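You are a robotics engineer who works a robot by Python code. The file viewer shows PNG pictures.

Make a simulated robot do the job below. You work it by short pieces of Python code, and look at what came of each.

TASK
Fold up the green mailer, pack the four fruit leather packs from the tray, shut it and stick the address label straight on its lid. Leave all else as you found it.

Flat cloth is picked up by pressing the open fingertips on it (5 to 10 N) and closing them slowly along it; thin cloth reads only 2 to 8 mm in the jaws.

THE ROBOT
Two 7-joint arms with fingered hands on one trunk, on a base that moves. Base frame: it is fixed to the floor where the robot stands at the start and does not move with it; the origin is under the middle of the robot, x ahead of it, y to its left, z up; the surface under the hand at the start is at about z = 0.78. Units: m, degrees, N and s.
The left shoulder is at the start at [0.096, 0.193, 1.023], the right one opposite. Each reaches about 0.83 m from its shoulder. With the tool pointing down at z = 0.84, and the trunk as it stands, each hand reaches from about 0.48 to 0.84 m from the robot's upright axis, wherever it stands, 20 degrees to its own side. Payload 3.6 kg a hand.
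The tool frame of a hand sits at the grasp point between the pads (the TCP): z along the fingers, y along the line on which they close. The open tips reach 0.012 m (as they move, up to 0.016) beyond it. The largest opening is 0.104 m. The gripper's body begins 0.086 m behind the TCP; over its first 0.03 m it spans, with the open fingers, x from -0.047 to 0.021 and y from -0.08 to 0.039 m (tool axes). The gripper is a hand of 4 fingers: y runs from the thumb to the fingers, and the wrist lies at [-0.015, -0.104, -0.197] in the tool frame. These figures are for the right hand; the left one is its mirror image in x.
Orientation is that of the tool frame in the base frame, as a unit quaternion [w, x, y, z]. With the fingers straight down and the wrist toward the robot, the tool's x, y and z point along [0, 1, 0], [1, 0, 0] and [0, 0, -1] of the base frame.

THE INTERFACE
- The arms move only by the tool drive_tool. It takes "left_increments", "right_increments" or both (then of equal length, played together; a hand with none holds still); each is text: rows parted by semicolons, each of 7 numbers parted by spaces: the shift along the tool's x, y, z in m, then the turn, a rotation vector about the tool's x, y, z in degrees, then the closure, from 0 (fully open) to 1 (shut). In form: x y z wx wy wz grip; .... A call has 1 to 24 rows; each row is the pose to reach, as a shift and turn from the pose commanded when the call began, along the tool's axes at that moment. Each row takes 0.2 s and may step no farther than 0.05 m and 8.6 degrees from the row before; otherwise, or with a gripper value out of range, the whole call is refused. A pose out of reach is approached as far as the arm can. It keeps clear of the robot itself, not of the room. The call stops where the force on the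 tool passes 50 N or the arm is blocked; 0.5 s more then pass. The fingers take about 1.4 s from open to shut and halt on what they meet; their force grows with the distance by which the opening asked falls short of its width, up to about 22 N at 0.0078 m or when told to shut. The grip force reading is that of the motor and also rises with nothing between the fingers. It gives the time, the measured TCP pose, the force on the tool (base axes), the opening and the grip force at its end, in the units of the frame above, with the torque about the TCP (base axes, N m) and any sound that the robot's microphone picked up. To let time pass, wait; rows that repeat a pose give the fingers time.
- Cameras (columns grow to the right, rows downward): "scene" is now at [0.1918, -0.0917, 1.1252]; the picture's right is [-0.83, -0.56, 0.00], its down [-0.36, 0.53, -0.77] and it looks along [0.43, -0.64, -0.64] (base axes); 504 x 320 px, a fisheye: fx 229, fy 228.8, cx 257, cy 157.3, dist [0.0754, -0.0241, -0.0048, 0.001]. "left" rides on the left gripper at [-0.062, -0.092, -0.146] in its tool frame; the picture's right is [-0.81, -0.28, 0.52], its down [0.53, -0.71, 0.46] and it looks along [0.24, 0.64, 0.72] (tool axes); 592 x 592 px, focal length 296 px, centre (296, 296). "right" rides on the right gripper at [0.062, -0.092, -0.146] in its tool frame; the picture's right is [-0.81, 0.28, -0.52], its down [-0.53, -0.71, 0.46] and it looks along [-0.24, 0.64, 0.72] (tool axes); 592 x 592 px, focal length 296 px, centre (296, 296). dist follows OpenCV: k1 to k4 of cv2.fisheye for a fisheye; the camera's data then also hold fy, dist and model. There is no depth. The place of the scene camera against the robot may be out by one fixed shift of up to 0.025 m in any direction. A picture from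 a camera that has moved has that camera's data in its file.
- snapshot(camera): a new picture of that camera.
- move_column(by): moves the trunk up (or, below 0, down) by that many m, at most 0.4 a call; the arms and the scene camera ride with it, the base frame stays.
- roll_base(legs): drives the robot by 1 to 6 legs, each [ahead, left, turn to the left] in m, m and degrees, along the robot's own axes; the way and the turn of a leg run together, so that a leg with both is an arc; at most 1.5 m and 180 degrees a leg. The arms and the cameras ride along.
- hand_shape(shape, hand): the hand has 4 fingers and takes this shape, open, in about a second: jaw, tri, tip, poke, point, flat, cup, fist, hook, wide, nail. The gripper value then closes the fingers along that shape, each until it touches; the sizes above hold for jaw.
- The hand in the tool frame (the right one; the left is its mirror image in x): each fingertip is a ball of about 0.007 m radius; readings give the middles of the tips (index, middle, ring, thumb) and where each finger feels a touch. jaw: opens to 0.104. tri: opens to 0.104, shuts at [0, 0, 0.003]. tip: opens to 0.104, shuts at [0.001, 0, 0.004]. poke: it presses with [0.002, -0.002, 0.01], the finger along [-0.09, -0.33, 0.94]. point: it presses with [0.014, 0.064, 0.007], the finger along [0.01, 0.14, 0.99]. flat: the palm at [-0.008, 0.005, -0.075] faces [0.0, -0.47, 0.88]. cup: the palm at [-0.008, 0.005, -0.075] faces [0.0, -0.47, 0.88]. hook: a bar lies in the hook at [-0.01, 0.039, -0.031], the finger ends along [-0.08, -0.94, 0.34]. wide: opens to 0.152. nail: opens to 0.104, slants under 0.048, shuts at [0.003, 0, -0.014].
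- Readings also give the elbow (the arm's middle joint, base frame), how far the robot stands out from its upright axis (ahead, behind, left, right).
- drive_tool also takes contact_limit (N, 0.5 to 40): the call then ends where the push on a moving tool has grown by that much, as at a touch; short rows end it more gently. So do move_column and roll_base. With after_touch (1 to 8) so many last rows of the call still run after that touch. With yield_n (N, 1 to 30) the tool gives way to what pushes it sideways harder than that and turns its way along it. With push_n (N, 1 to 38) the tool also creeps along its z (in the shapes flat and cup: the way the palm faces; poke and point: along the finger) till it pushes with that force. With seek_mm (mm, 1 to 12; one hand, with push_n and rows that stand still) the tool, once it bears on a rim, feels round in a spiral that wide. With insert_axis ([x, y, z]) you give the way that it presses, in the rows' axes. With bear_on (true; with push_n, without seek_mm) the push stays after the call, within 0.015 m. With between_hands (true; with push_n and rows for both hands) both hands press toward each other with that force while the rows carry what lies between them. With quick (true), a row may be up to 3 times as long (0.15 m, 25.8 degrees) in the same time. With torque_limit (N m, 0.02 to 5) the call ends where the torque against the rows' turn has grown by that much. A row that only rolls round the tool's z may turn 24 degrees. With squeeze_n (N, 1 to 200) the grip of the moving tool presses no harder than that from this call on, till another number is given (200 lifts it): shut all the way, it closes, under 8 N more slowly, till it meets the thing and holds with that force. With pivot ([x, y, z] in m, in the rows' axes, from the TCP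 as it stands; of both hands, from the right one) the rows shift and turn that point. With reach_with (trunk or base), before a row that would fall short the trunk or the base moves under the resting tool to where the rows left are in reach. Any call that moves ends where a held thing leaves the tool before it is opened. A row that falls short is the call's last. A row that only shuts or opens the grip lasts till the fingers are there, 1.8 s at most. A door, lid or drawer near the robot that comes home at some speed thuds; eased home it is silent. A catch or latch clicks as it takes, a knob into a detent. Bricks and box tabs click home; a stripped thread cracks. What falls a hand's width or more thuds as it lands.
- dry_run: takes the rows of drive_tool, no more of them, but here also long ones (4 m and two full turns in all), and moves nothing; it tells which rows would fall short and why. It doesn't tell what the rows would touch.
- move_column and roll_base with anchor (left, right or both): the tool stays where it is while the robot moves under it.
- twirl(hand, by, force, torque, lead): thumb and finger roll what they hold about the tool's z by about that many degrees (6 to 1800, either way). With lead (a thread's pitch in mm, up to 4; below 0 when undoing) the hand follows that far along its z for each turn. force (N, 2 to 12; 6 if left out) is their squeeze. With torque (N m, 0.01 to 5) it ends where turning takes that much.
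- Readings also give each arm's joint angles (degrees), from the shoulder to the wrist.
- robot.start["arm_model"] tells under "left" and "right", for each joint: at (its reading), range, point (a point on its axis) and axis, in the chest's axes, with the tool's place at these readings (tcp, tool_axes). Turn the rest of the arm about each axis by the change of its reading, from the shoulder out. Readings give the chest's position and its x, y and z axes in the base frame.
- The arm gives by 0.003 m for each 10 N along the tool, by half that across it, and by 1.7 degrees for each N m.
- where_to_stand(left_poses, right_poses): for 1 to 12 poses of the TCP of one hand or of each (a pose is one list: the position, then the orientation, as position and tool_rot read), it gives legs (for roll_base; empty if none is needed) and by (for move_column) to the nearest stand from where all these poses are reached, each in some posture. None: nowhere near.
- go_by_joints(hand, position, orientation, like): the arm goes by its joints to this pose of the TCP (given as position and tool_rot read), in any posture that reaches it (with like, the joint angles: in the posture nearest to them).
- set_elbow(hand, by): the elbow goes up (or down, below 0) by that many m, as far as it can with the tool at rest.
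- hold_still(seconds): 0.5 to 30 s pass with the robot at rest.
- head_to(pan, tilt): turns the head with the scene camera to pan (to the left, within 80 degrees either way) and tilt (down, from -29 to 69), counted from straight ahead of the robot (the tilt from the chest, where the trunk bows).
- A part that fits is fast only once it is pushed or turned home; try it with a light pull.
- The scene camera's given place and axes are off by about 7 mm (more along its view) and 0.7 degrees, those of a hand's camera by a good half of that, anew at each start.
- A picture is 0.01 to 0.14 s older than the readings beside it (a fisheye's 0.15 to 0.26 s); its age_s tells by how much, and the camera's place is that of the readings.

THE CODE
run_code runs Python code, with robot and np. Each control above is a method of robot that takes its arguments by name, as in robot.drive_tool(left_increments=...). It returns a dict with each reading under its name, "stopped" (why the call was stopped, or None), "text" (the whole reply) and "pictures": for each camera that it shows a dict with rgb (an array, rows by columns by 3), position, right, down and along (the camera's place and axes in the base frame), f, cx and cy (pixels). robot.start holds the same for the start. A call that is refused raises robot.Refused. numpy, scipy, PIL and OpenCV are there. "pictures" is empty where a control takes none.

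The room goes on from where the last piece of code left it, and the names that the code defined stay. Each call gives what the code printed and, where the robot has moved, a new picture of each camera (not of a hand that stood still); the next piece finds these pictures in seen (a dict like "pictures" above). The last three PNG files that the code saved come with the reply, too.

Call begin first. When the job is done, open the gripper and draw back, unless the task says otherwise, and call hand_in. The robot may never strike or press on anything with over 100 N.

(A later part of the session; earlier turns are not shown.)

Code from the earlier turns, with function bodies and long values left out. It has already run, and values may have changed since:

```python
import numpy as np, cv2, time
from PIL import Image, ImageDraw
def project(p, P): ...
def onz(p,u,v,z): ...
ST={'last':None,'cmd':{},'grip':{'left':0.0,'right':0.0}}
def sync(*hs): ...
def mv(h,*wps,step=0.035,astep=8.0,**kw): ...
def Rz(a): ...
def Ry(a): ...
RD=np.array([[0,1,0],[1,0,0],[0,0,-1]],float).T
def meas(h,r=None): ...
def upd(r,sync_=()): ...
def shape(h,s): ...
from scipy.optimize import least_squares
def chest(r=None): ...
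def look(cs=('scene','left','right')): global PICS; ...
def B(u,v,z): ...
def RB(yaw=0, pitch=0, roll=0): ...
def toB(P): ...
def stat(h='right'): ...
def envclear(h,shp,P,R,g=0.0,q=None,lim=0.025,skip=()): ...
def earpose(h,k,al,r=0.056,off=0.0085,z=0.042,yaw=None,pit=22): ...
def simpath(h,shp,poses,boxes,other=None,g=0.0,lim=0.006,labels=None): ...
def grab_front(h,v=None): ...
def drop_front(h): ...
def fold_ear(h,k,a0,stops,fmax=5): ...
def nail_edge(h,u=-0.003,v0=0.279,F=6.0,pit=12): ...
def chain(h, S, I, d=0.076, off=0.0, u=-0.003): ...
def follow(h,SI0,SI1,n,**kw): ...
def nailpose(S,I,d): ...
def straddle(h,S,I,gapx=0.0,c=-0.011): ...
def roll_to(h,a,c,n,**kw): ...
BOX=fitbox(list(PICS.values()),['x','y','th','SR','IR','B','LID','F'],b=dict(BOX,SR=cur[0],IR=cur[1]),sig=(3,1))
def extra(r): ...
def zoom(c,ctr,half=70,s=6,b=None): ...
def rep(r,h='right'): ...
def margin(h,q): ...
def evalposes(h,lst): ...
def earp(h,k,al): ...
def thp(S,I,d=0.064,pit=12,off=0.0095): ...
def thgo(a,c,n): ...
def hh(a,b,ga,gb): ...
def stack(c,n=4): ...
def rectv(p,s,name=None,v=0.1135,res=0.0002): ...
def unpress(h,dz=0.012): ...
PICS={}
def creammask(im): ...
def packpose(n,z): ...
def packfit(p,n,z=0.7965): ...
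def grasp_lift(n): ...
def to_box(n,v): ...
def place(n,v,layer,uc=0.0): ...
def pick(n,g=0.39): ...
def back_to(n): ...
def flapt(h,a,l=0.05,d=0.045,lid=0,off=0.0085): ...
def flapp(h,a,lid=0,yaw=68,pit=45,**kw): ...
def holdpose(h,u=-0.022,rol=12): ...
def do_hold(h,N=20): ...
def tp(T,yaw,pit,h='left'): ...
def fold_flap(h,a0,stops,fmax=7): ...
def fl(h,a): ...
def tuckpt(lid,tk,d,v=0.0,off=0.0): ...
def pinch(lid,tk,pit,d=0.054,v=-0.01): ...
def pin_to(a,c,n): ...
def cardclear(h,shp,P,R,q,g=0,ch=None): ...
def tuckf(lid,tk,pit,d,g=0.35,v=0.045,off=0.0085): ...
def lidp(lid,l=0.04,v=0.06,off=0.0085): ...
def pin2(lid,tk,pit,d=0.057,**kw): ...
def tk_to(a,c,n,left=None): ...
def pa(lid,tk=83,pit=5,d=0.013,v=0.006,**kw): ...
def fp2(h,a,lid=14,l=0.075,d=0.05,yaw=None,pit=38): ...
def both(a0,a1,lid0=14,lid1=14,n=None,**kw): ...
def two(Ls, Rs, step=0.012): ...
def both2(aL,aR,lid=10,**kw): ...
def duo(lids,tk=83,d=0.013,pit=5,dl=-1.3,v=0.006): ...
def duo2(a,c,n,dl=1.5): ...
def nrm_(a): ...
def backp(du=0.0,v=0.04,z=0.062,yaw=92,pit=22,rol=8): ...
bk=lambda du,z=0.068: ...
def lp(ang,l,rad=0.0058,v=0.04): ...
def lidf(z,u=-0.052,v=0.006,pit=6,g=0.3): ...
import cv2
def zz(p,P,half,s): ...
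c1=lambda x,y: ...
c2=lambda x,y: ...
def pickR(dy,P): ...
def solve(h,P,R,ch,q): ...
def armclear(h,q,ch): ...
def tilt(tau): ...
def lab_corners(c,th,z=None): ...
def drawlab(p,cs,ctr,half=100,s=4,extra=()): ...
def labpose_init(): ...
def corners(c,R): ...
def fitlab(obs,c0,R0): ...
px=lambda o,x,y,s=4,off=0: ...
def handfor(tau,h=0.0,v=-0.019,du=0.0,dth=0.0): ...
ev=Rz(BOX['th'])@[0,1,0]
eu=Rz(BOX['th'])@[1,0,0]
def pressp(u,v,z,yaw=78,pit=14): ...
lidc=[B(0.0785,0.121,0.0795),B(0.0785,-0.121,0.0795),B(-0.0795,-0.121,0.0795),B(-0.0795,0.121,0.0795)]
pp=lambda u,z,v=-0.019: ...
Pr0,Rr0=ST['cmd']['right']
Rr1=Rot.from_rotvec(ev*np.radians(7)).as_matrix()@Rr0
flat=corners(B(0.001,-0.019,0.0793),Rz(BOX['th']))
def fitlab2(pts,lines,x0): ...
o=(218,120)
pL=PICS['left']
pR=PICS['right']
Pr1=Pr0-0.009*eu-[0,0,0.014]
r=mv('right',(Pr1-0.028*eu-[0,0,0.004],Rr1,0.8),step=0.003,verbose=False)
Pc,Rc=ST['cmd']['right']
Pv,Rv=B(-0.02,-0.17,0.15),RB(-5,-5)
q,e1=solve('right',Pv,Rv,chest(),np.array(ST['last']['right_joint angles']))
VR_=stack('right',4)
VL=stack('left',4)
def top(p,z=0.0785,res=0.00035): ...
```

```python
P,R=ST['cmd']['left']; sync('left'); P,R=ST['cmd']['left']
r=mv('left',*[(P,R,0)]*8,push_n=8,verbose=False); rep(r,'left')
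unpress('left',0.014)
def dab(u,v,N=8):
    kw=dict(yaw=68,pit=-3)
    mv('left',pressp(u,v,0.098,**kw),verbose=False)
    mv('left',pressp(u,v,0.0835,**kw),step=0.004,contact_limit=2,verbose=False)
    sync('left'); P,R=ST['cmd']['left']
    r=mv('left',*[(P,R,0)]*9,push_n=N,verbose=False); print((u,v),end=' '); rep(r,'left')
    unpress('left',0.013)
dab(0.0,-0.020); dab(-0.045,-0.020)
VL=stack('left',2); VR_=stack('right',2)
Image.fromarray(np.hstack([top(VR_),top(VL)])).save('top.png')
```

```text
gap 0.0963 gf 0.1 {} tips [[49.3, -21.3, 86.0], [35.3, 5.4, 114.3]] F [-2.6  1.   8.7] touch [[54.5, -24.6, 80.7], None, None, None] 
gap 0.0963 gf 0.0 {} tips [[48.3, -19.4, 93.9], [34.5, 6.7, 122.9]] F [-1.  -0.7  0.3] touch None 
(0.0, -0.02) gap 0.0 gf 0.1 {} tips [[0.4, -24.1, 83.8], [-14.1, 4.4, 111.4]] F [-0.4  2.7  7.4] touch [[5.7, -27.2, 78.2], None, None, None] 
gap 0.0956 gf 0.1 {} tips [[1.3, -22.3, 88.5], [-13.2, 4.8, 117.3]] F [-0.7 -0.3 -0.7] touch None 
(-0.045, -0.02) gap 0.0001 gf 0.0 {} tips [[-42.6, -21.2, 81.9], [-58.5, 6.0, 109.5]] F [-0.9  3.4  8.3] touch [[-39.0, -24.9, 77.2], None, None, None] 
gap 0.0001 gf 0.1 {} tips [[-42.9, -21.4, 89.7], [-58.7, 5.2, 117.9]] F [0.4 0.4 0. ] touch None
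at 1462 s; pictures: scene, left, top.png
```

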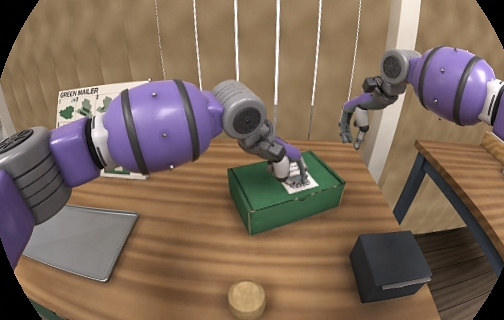

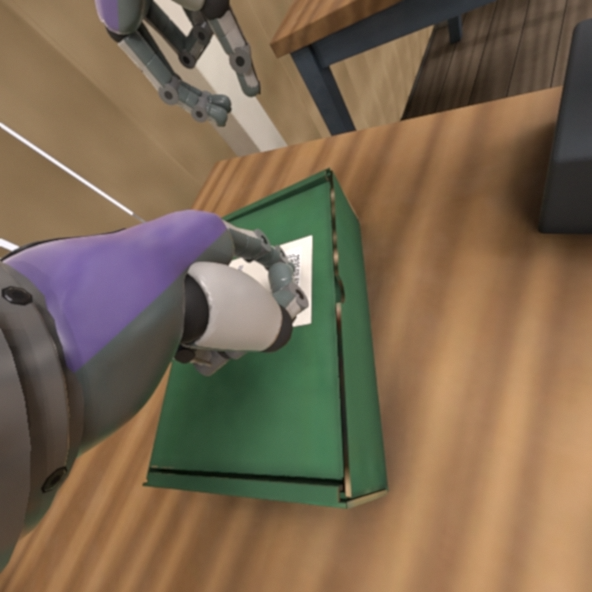

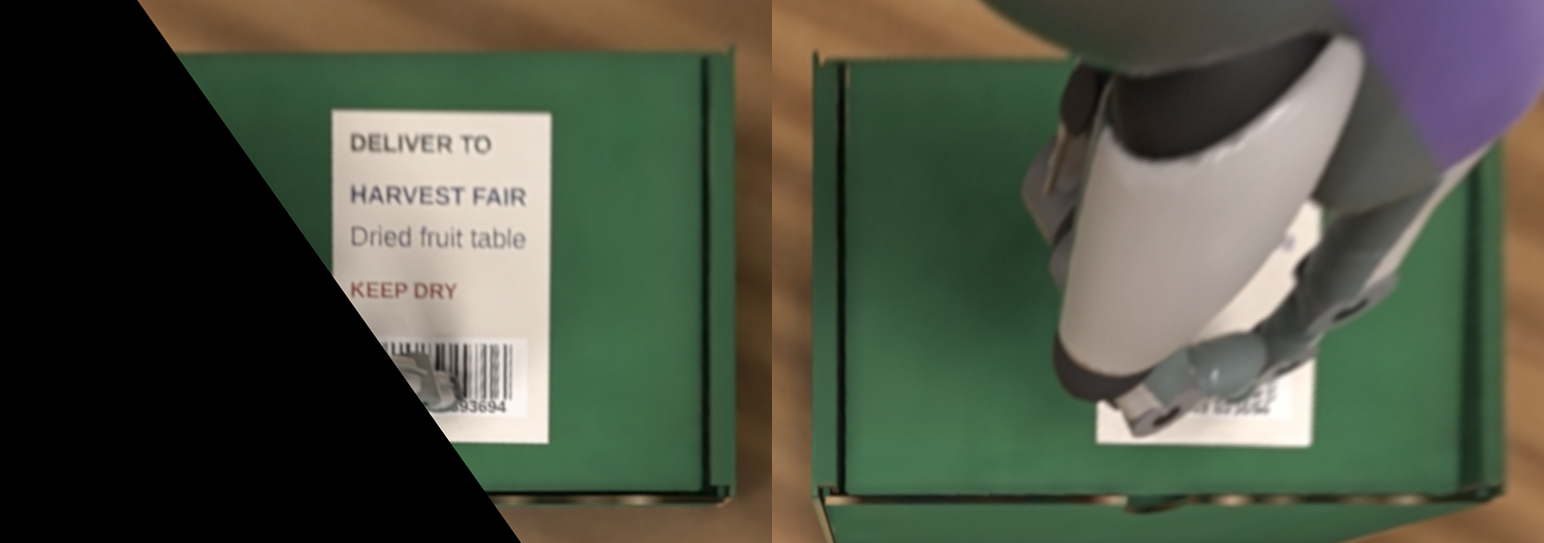

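```python
def dab(u,v,N=8,pit=0):
    kw=dict(yaw=66,pit=pit)
    mv('left',pressp(u,v,0.097,**kw),verbose=False)
    mv('left',pressp(u,v,0.0835,**kw),step=0.004,contact_limit=2,verbose=False)
    sync('left'); P,R=ST['cmd']['left']
    r=mv('left',*[(P,R,0)]*9,push_n=N,verbose=False); print((u,v),end=' '); rep(r,'left')
    sync('left'); P,R=ST['cmd']['left']; mv('left',(P+[0,0,0.016],R,0),step=0.004,verbose=False)
for u_,v_ in ((-0.048,0.010),(-0.017,0.010),(0.015,0.009),(0.045,0.008),(0.022,-0.019),(0.045,-0.046),(0.015,-0.046),(-0.017,-0.045),(-0.048,-0.045),(-0.024,-0.018)):
    dab(u_,v_)
mv('left',pressp(0.03,0.10,0.15,yaw=70,pit=5),verbose=False)
VL=stack('left',2); VR_=stack('right',2)
Image.fromarray(np.hstack([top(VR_),top(VL)])).save('top.png')
```

```text
(-0.048, 0.01) gap 0.0002 gf 0.1 {} tips [[-46.4, 8.2, 83.0], [-62.7, 37.7, 108.4]] F [-0.5  2.8  8.3] touch [[-42.8, 5.4, 78.2], None, None, None] 
t=1469.0 stopped=stopped in row 4 (left hand): the force on the tool changed by as much as was asked; the commanded pose now lies on the row's line, as far along as the tool got
 left: p=[ 0.6488 -0.1155  0.865 ] F=[ 0.3 -0.3  1.7] gap=0.0002 gf=0.1 q=[118, 26, -86, 82, 77, -56, 14]
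 left_touch: [[-0.0141, 0.0632, 0.0059], None, None, None]
 stopped in row 4 (left hand): the force on the tool changed by as much as was asked; the commanded pose now lies on the row's line, as far along as the tool got
  left err mm [ 0.4 -1.1  1.1] deg 0.9
(-0.017, 0.01) gap 0.0962 gf 0.0 {} tips [[-15.6, 6.3, 83.1], [-31.9, 35.4, 109.1]] F [-0.2  1.6  7.8] touch [[-12.2, 3.1, 77.7], None, None, None] 
t=1474.2 stopped=stopped in row 4 (left hand): the force on the tool changed by as much as was asked; the commanded pose now lies on the row's line, as far along as the tool got
 left: p=[ 0.677  -0.1029  0.8657] F=[0.3 0.7 0.9] gap=0.0 gf=0.0 q=[117, 23, -84, 74, 80, -56, 6]
 left_touch: [[-0.0138, 0.0633, 0.0055], None, None, None]
 stopped in row 4 (left hand): the force on the tool changed by as much as was asked; the commanded pose now lies on the row's line, as far along as the tool got
  left err mm [-1.5  0.9  1.8] deg 1.0
(0.015, 0.009) gap 0.0 gf 0.0 {} tips [[15.5, 8.9, 84.7], [-0.8, 37.8, 110.8]] F [-1.4  1.2  7.7] touch [[17.4, 7.1, 79.3], None, None, None] 
t=1479.4 stopped=stopped in row 4 (left hand): the force on the tool changed by as much as was asked; the commanded pose now lies on the row's line, as far along as the tool got
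 left: p=[ 0.7084 -0.0944  0.8663] F=[ 1.  -0.6  1.7] gap=0.096 gf=0.1 q=[116, 19, -81, 62, 83, -57, -4]
 left_touch: [[-0.0136, 0.0629, 0.0042], None, None, None]
 stopped in row 4 (left hand): the force on the tool changed by as much as was asked; the commanded pose now lies on the row's line, as far along as the tool got
  left err mm [ 1.6 -0.5  2.4] deg 1.0
(0.045, 0.008) gap 0.0 gf 0.1 {} tips [[46.8, 5.5, 83.1], [30.4, 34.4, 110.7]] F [-1.7  2.2  7.7] touch [[49.6, 2.2, 79.4], None, None, None] 
t=1484.6 stopped=stopped in row 4 (left hand): the force on the tool changed by as much as was asked; the commanded pose now lies on the row's line, as far along as the tool got
 left: p=[ 0.6951 -0.1274  0.8653] F=[0.3 0.1 0.8] gap=0.0959 gf=0.0 q=[116, 17, -81, 65, 79, -57, 4]
 left_touch: [[-0.0132, 0.0627, 0.0058], None, None, None]
 stopped in row 4 (left hand): the force on the tool changed by as much as was asked; the commanded pose now lies on the row's line, as far along as the tool got
  left err mm [-0.1 -0.   1.4] deg 0.7
(0.022, -0.019) gap 0.0 gf 0.1 {} tips [[22.7, -21.8, 83.2], [6.9, 6.3, 110.4]] F [-2.6  2.2  7.8] touch [[26.0, -25.8, 79.3], None, None, None] 
t=1489.6 stopped=stopped in row 4 (left hand): the force on the tool changed by as much as was asked; the commanded pose now lies on the row's line, as far along as the tool got
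 left: p=[ 0.7251 -0.1425  0.8656] F=[-0.5 -0.2  1.7] gap=0.0 gf=0.1 q=[116, 8, -78, 48, 82, -58, -7]
 left_touch: [[-0.0136, 0.0623, 0.0057], None, None, None]
 stopped in row 4 (left hand): the force on the tool changed by as much as was asked; the commanded pose now lies on the row's line, as far along as the tool got
  left err mm [-1.3  1.8  1.7] deg 0.9
(0.045, -0.046) gap 0.0 gf 0.1 {} tips [[45.6, -47.2, 84.1], [29.8, -19.4, 109.9]] F [-1.1  2.6  7.4] touch [[48.2, -50.9, 77.6], None, None, None] 
t=1495.7 stopped=stopped in row 4 (left hand): the force on the tool changed by as much as was asked; the commanded pose now lies on the row's line, as far along as the tool got
 left: p=[ 0.6992 -0.1561  0.8645] F=[-0.3 -0.1  1.2] gap=0.0 gf=0.1 q=[115, 12, -79, 60, 77, -58, 2]
 left_touch: [[-0.0143, 0.062, 0.0055], None, None, None]
 stopped in row 4 (left hand): the force on the tool changed by as much as was asked; the commanded pose now lies on the row's line, as far along as the tool got
  left err mm [ 0.7 -1.   0.6] deg 0.8
(0.015, -0.046) gap 0.0958 gf 0.1 {} tips [[17.5, -48.4, 82.7], [0.9, -20.3, 109.7]] F [-0.7  2.9  8.1] touch [[20.7, -52.1, 78.4], None, None, None] 
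t=1501.1 stopped=stopped in row 4 (left hand): the force on the tool changed by as much as was asked; the commanded pose now lies on the row's line, as far along as the tool got
 left: p=[ 0.6674 -0.1643  0.8636] F=[-0.  -0.2  1.3] gap=0.0 gf=0.1 q=[114, 15, -79, 71, 72, -60, 12]
 left_touch: [[-0.0145, 0.0626, 0.0059], None, None, None]
 stopped in row 4 (left hand): the force on the tool changed by as much as was asked; the commanded pose now lies on the row's line, as far along as the tool got
  left err mm [-0.9  1.4 -0.3] deg 1.1
(-0.017, -0.045) gap 0.0 gf 0.1 {} tips [[-17.2, -45.4, 83.6], [-32.5, -17.5, 109.9]] F [-0.6  2.8  7.2] touch [[-12.6, -47.9, 77.9], None, None, None] 
t=1506.5 stopped=stopped in row 4 (left hand): the force on the tool changed by as much as was asked; the commanded pose now lies on the row's line, as far along as the tool got
 left: p=[ 0.6399 -0.1758  0.863 ] F=[-0.2  0.7  1.4] gap=0.0002 gf=0.1 q=[113, 16, -79, 79, 68, -61, 19]
 left_touch: [[-0.0141, 0.0631, 0.0057], None, None, None]
 stopped in row 4 (left hand): the force on the tool changed by as much as was asked; the commanded pose now lies on the row's line, as far along as the tool got
  left err mm [ 0.5  1.1 -0.9] deg 0.8
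(-0.048, -0.045) gap 0.0002 gf 0.0 {} tips [[-47.0, -47.8, 80.6], [-63.1, -18.3, 106.9]] F [-0.2  3.4  8.4] touch [[-43.9, -49.9, 75.3], None, None, None] 
t=1512.1 stopped=stopped in row 4 (left hand): the force on the tool changed by as much as was asked; the commanded pose now lies on the row's line, as far along as the tool got
 left: p=[ 0.6516 -0.1415  0.8635] F=[-0.5  0.6  1.1] gap=0.0002 gf=0.1 q=[112, 20, -77, 79, 70, -61, 14]
 left_touch: [[-0.0136, 0.0627, 0.0056], None, None, None]
 stopped in row 4 (left hand): the force on the tool changed by as much as was asked; the commanded pose now lies on the row's line, as far along as the tool got
  left err mm [-0.4  1.5 -0.4] deg 0.9
(-0.024, -0.018) gap 0.0002 gf 0.0 {} tips [[-21.9, -20.4, 83.4], [-37.8, 8.3, 109.3]] F [-0.3  3.2  7.8] touch [[-18.4, -24.1, 78.3], None, None, None]
at 1517 s; pictures: scene, left, top.png
```

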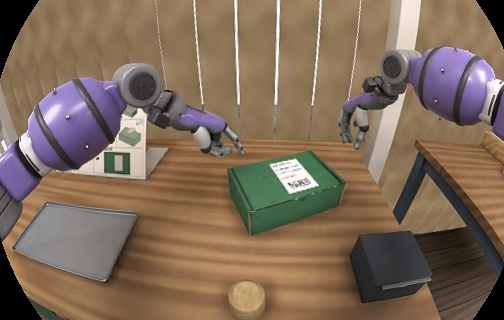

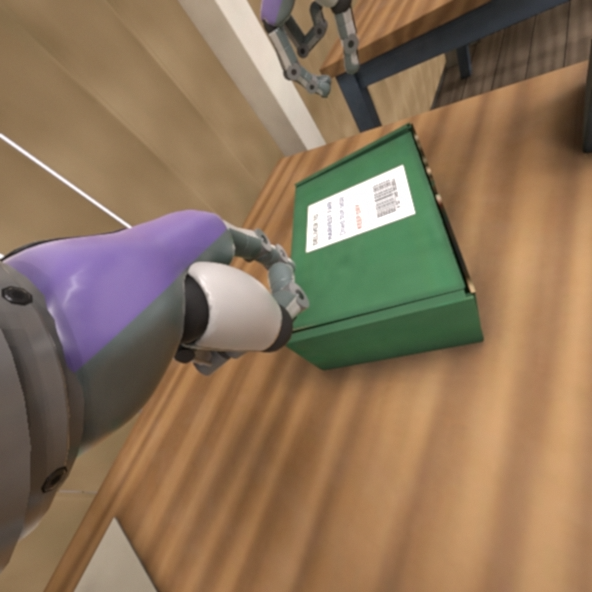

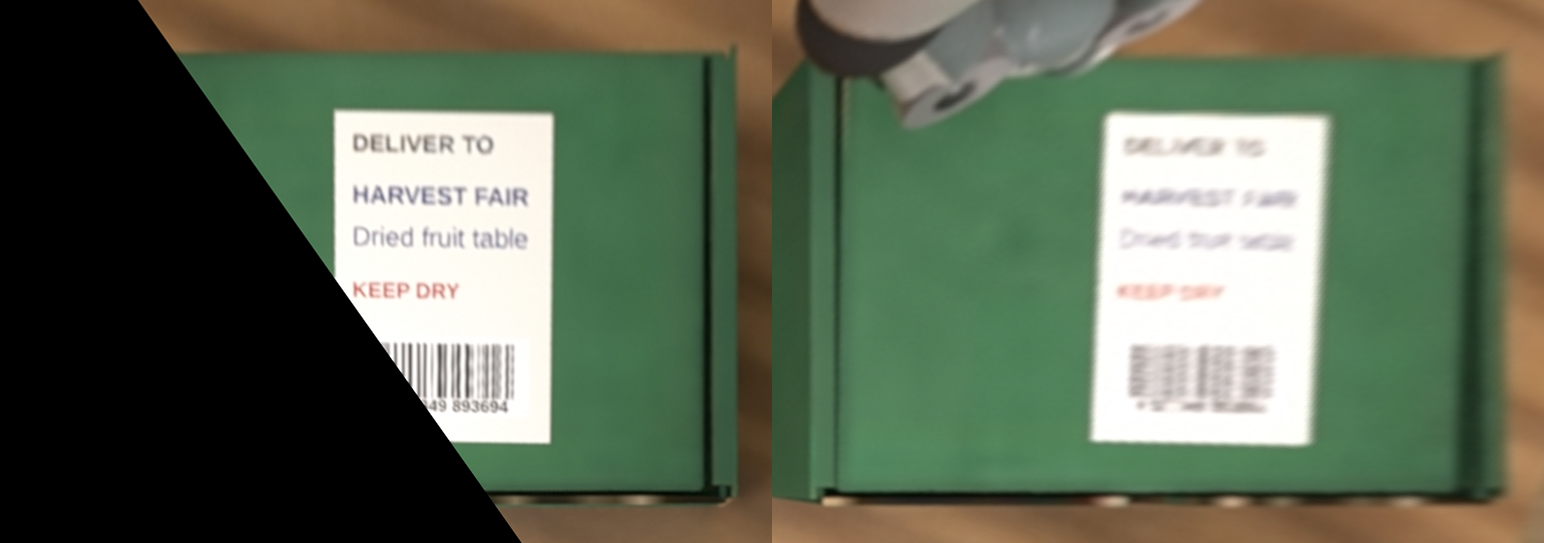

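```python
shape('right','jaw')
def lidf2(z,u=-0.045,v=-0.082,pit=6,g=0.3,yaw=8):
    R=RB(yaw,pit); w=0.007+0.052*(1-g); return B(u,v,z)-R@[0,w,0.0035],R,g
PL_=pressp(0.035,-0.012,0.086,yaw=70,pit=5)
print(hh(('left','point',*PL_[:2]),('right','jaw',*lidf2(0.085)[:2]),0,0.3))
q,e1=solve('right',*lidf2(0.085)[:2],chest(),np.array(ST['last']['right_joint angles'])); print(np.round(q),e1,armclear('right',q,chest()),envclear('right','jaw',*lidf2(0.085)[:2],g=0.3,lim=0.04))
```

```text
0.089
[ 132.   52. -109.   97.   78.  -37.   23.] 2.424504838864212e-06 {} {}
at 1518 s; pictures: scene, right
```

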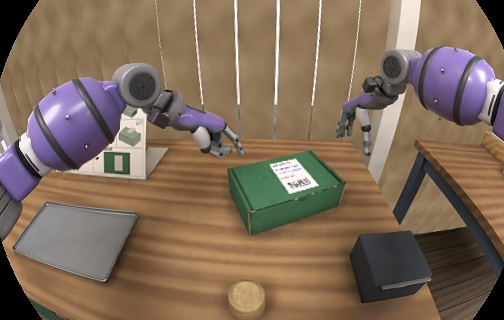

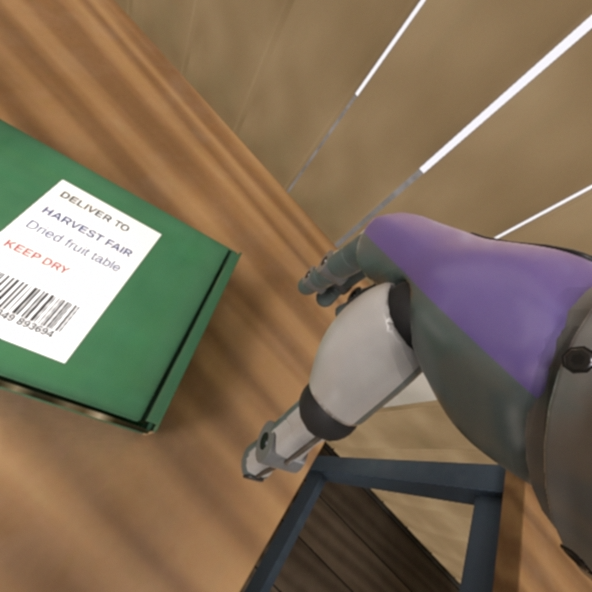

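```python
mv('right',lidf2(0.13),lidf2(0.097),verbose=False)
r=mv('right',lidf2(0.083),step=0.003,contact_limit=3,verbose=False); sync('right'); P,R=ST['cmd']['right']
r=mv('right',*[(P,R,0.3)]*8,push_n=10,bear_on=True,verbose=False); rep(r)
kw=dict(yaw=70,pit=5)
mv('left',pressp(0.03,-0.016,0.115,**kw),pressp(0.03,-0.016,0.095,**kw),verbose=False)
A0=stack('right',3)
mv('left',pressp(0.03,-0.016,0.0845,**kw),step=0.003,contact_limit=2,verbose=False); sync('left'); P,R=ST['cmd']['left']
r=mv('left',*[(P,R,0)]*6,push_n=3,verbose=False); rep(r,'left')
P,R=ST['cmd']['left']; d_=0.72*eu+0.7*ev
r=mv('left',(P+0.007*d_,R,0),step=0.001,verbose=False); rep(r,'left')
A1=stack('right',3)
sync('left'); P,R=ST['cmd']['left']; mv('left',(P+[0,0,0.02],R,0),step=0.004,verbose=False)
A2=stack('right',3)
Image.fromarray(np.hstack([top(A0),top(A2)])).save('top.png')
d=np.abs(A0['rgb'].astype(float)-A2['rgb'].astype(float)).mean(2); Image.fromarray(np.hstack([np.clip(A2['rgb'],0,255).astype(np.uint8),np.dstack([np.clip(d*4,0,255).astype(np.uint8)]*3)])).save('diff.png')
```

```text
gap 0.0714 gf 0.1 {} tips [[-44.6, -74.1, 85.1], [-129.5, -91.5, 74.0]] F [-3.  -0.6 10.4] touch [None, [-42.6, -89.8, 76.5], None, None] 
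t=1526.0 stopped=stopped in row 4 (left hand): the force on the tool changed by as much as was asked; the commanded pose now lies on the row's line, as far along as the tool got
 left: p=[ 0.7047 -0.119   0.8614] F=[-0.9 -0.1 -0.6] gap=0.0961 gf=0.0 q=[110, 18, -73, 64, 77, -56, -7]
 left_touch: [[-0.0124, 0.0627, 0.0062], None, None, None]
 right_still pressing with: 10
 right_touch: [None, [-0.0097, 0.044, 0.012], None, None]
 stopped in row 4 (left hand): the force on the tool changed by as much as was asked; the commanded pose now lies on the row's line, as far along as the tool got
  left err mm [-0.8  0.7  1.8] deg 1.3
gap 0.0961 gf 0.1 {} tips [[31.4, -15.1, 85.0], [16.6, 15.7, 108.5]] F [ 0.6 -0.5  3.1] touch [[31.5, -15.1, 79.3], None, None, None] 
gap 0.0 gf 0.2 {} tips [[35.4, -10.0, 86.0], [20.8, 21.0, 109.5]] F [-1.1 -0.1  2.3] touch [[35.7, -9.9, 80.0], None, None, None]
at 1531 s; pictures: scene, right, left, top.png, diff.png
```

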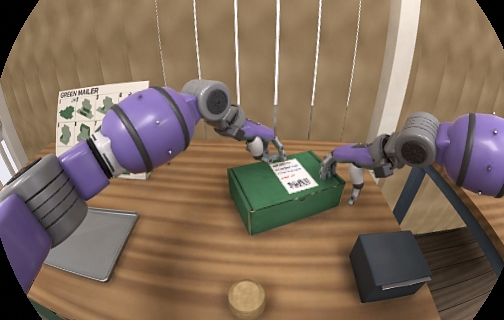

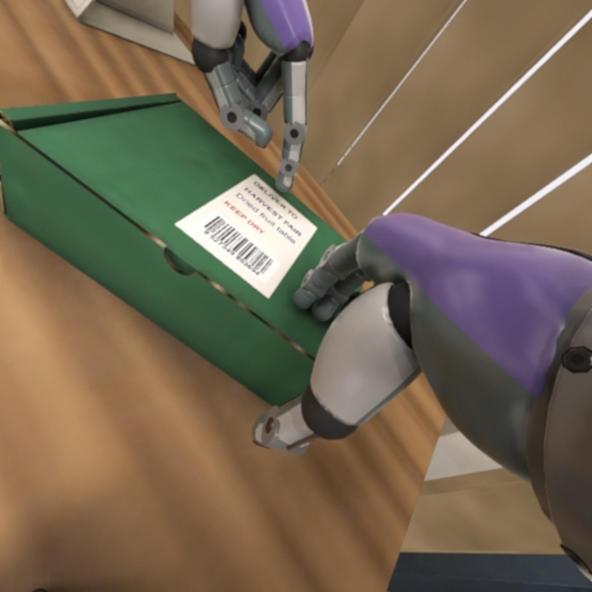

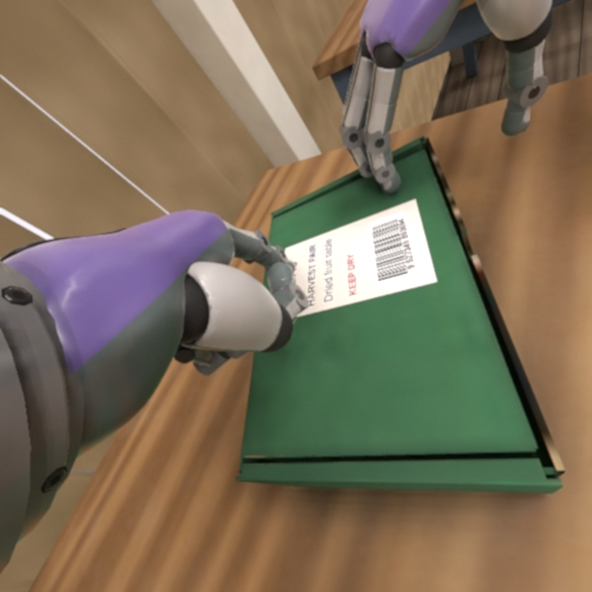

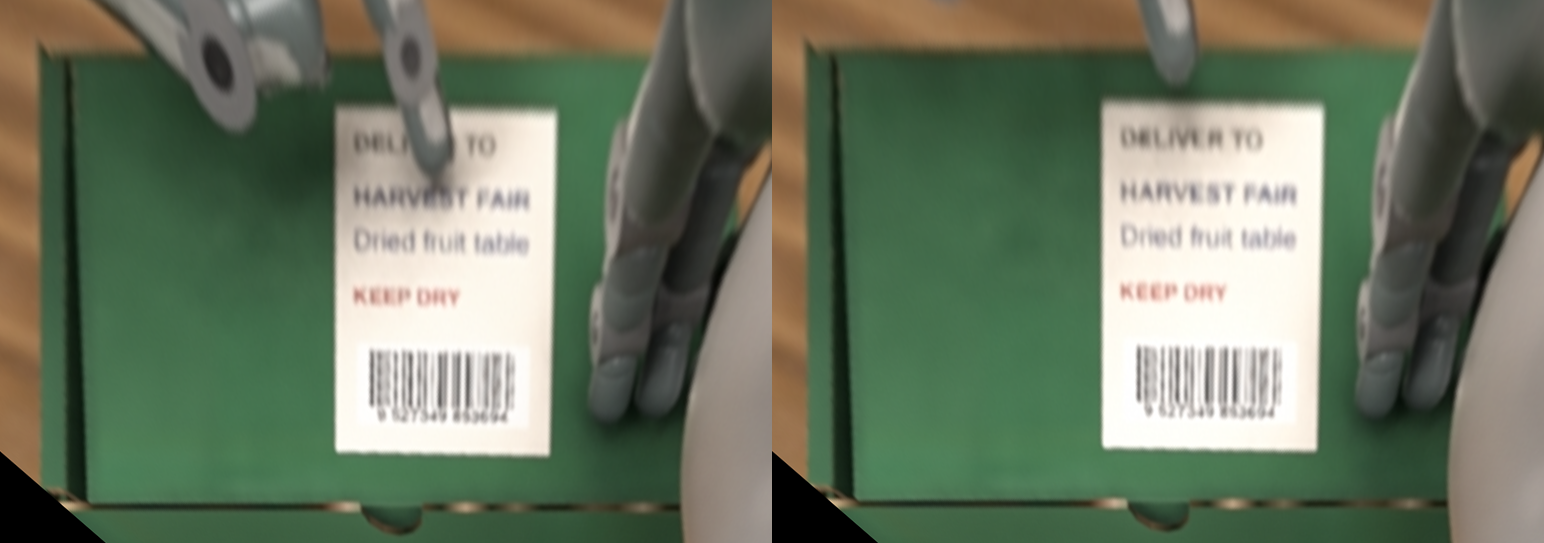

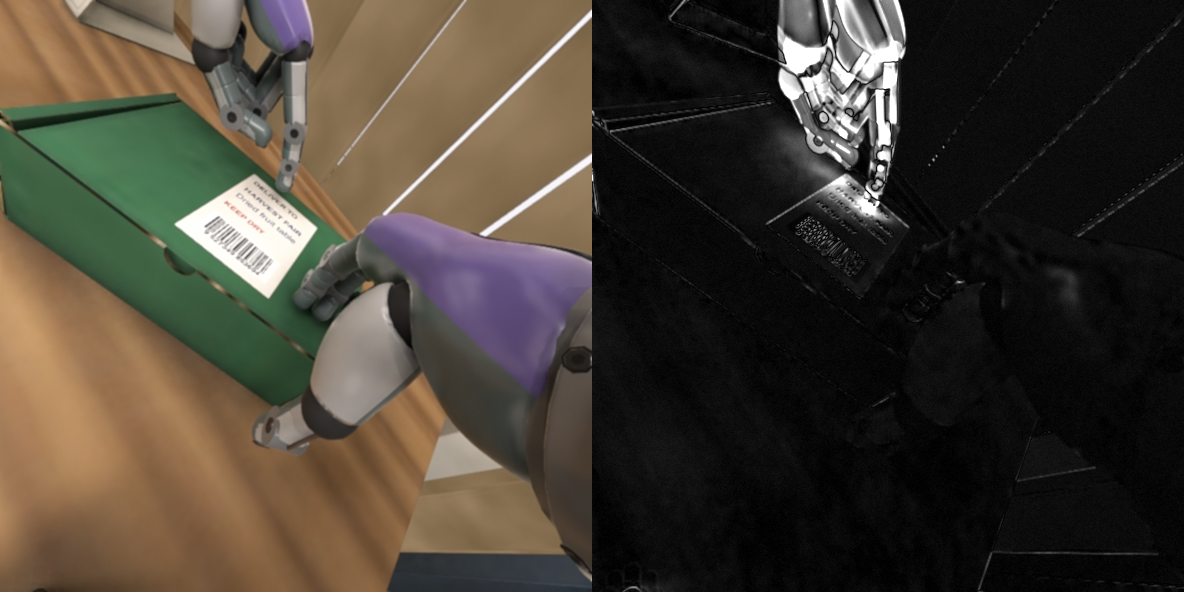

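```python
mv('left',pressp(0.03,0.06,0.14,yaw=70,pit=8),pressp(0.03,0.19,0.125,yaw=80,pit=25),verbose=False)
unpress('right',0.016)
P,R=ST['cmd']['right']
mv('right',(P+[0,0,0.05],R,0.3),(B(-0.13,-0.10,0.20),RB(-5,8),0.0),squeeze_n=200,verbose=False)
r=robot.hold_still(seconds=25)
VL=stack('left',3); VR_=stack('right',3); look()
Image.fromarray(np.hstack([zoom('left',B(-0.01,0.08,0.07),130,3),zoom('right',B(-0.03,0.0,0.07),130,3)])).save('z.png')
Image.fromarray(top(VR_)).save('top.png')
print(r['text'][-400:])
```

```text
gap 0.0729 gf 0.1 {} tips [[-45.8, -73.7, 94.2], [-130.9, -91.2, 84.9]] F [-0.2 -0.5  0.1] touch None 

right_joint angles: [141.3, 60.4, -100.2, 109.4, 73.0, -55.3, 40.1]
right_elbow: [0.0462, -0.6281, 1.1425]
trunk travel left (down, up): [-0.322, 0.214]
robot x, y, heading: [-0.0144, -0.1107, -22.7]
stands out: [0.663, 0.28, 0.503, 0.519]
chest position: [0.0459, -0.1359, 1.1015]
chest axes: [[0.7734, -0.321, -0.5467], [0.3833, 0.9236, 0.0], [0.5049, -0.2095, 0.8373]]
head pan, tilt: [0.1, 33.0]
at 1561 s; pictures: scene, right, left, z.png, top.png
```

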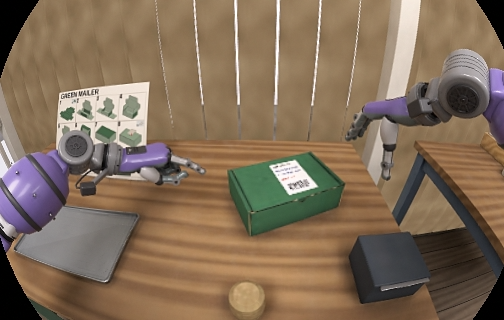

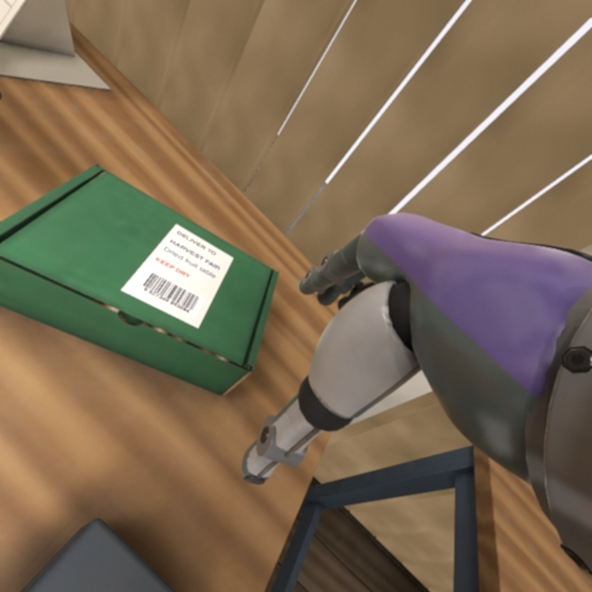

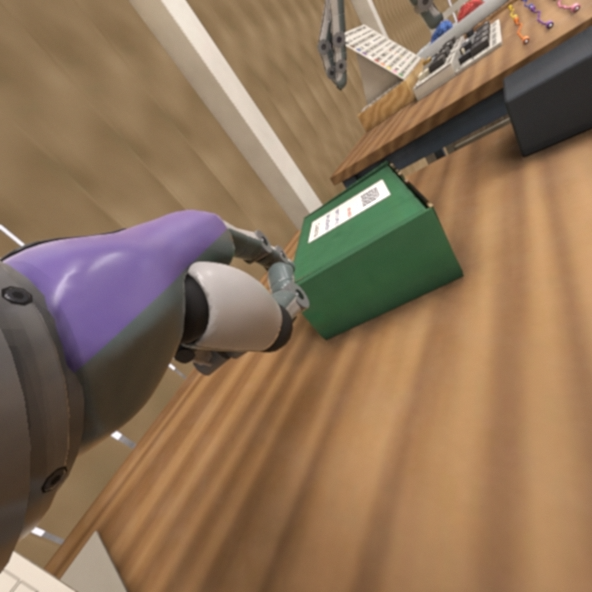

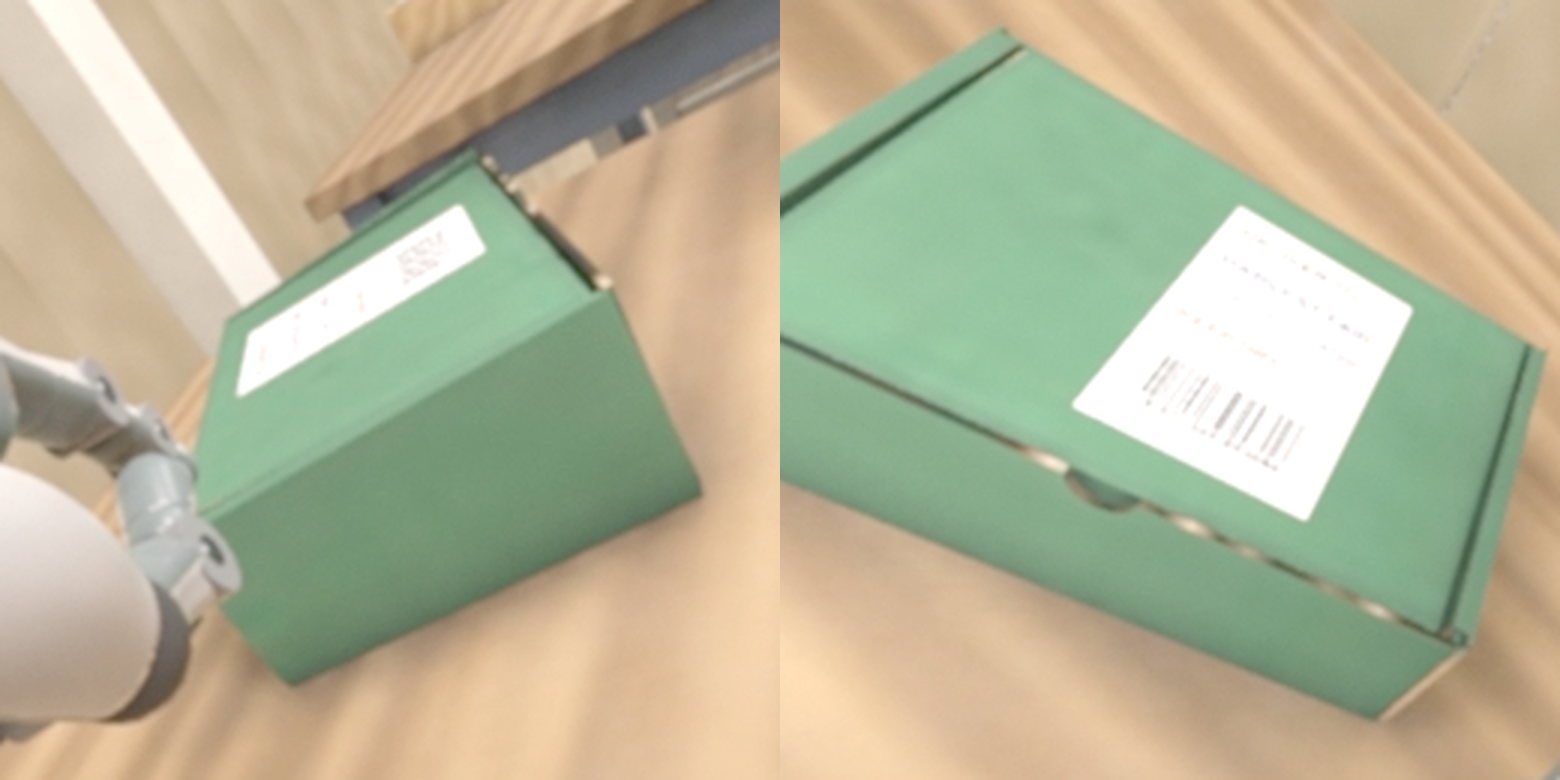

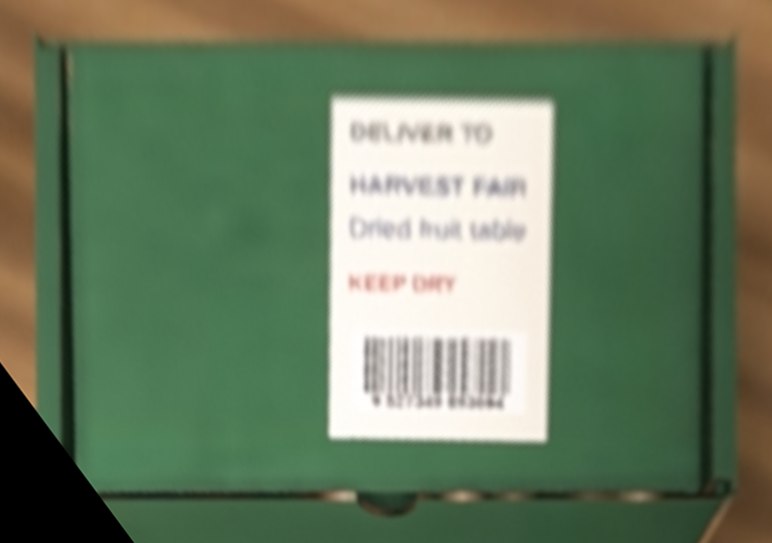

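```python
P,R=ST['cmd']['left']
mv('left',(P+[0,0,0.08],R,0),(np.array([0.60,0.10,1.03]),Rz(-15)@Ry(-15)@RD,0),verbose=False)
shape('left','jaw')
mv('right',(np.array([0.60,-0.36,1.05]),Rz(5)@Ry(-10)@RD,0),verbose=False)
r=robot.roll_base(legs=[[-0.15,0,0]]); upd(r,('left','right')); print(r['stopped'])
mv('left',(np.array([0.42,0.20,1.10]),Rz(0)@Ry(-15)@RD,0),verbose=False)
robot.head_to(pan=5,tilt=28)
look()
print(ST['last']['left_finger_gap'],ST['last']['right_finger_gap'])
s0=robot.start['pictures']['scene']['rgb']
Image.fromarray(np.hstack([cv2.resize(np.asarray(s0).astype(np.uint8),None,fx=1.9,fy=1.9),cv2.resize(PICS['scene']['rgb'].astype(np.uint8),None,fx=1.9,fy=1.9)])).save('cmp.png')
```

```text
None
0.0986 0.1031
at 1569 s; pictures: scene, right, left, cmp.png
```

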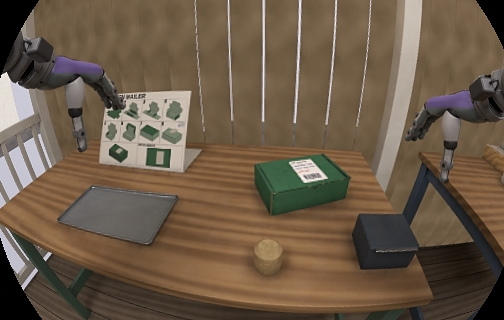

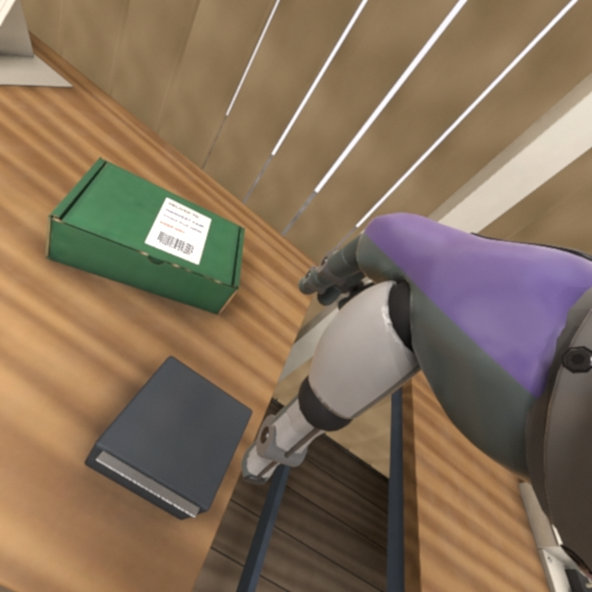

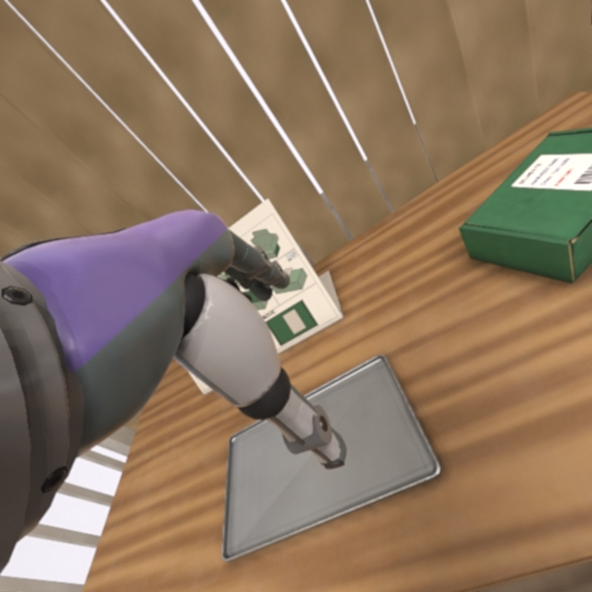

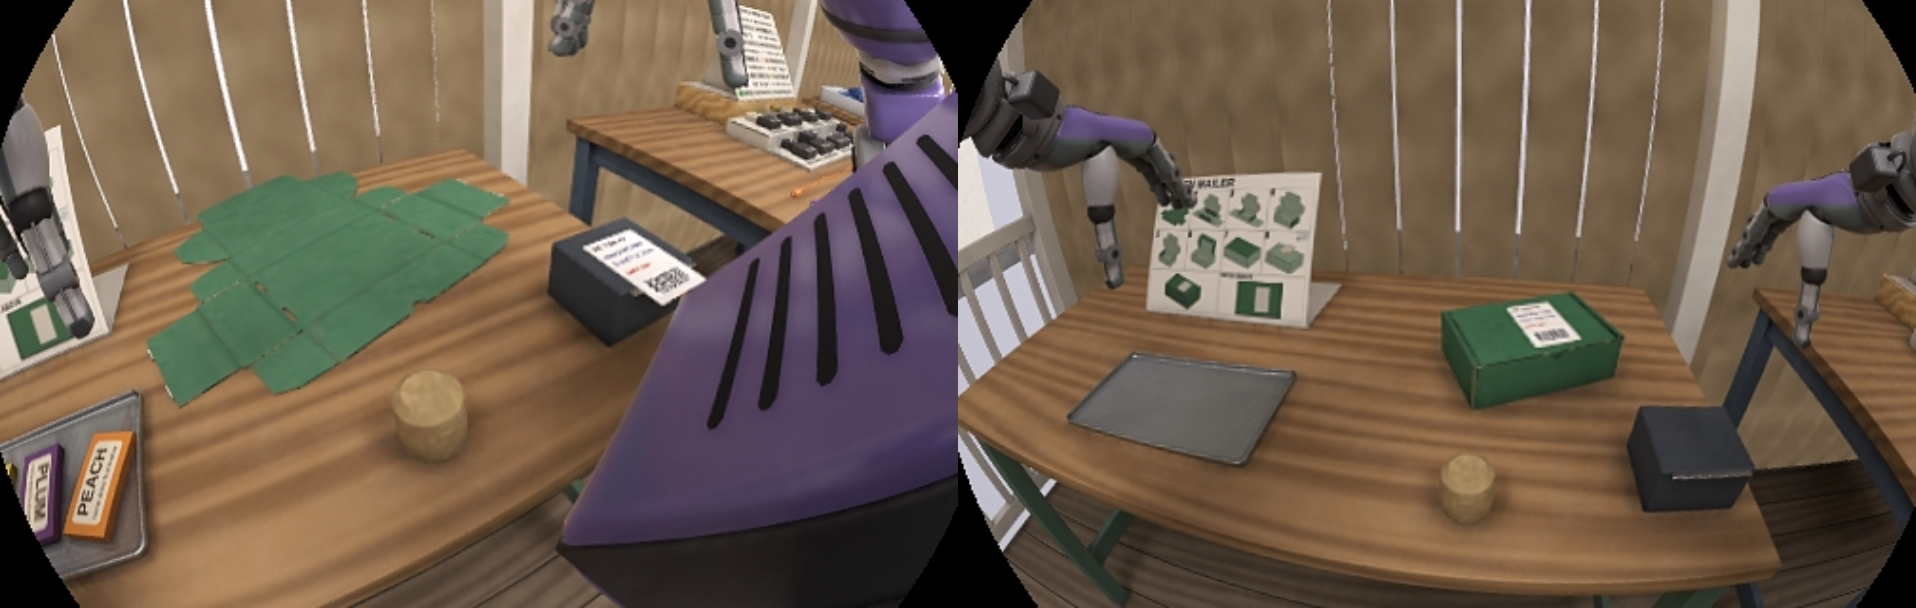

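Request:
hand_in()

```text
Handed in.
```

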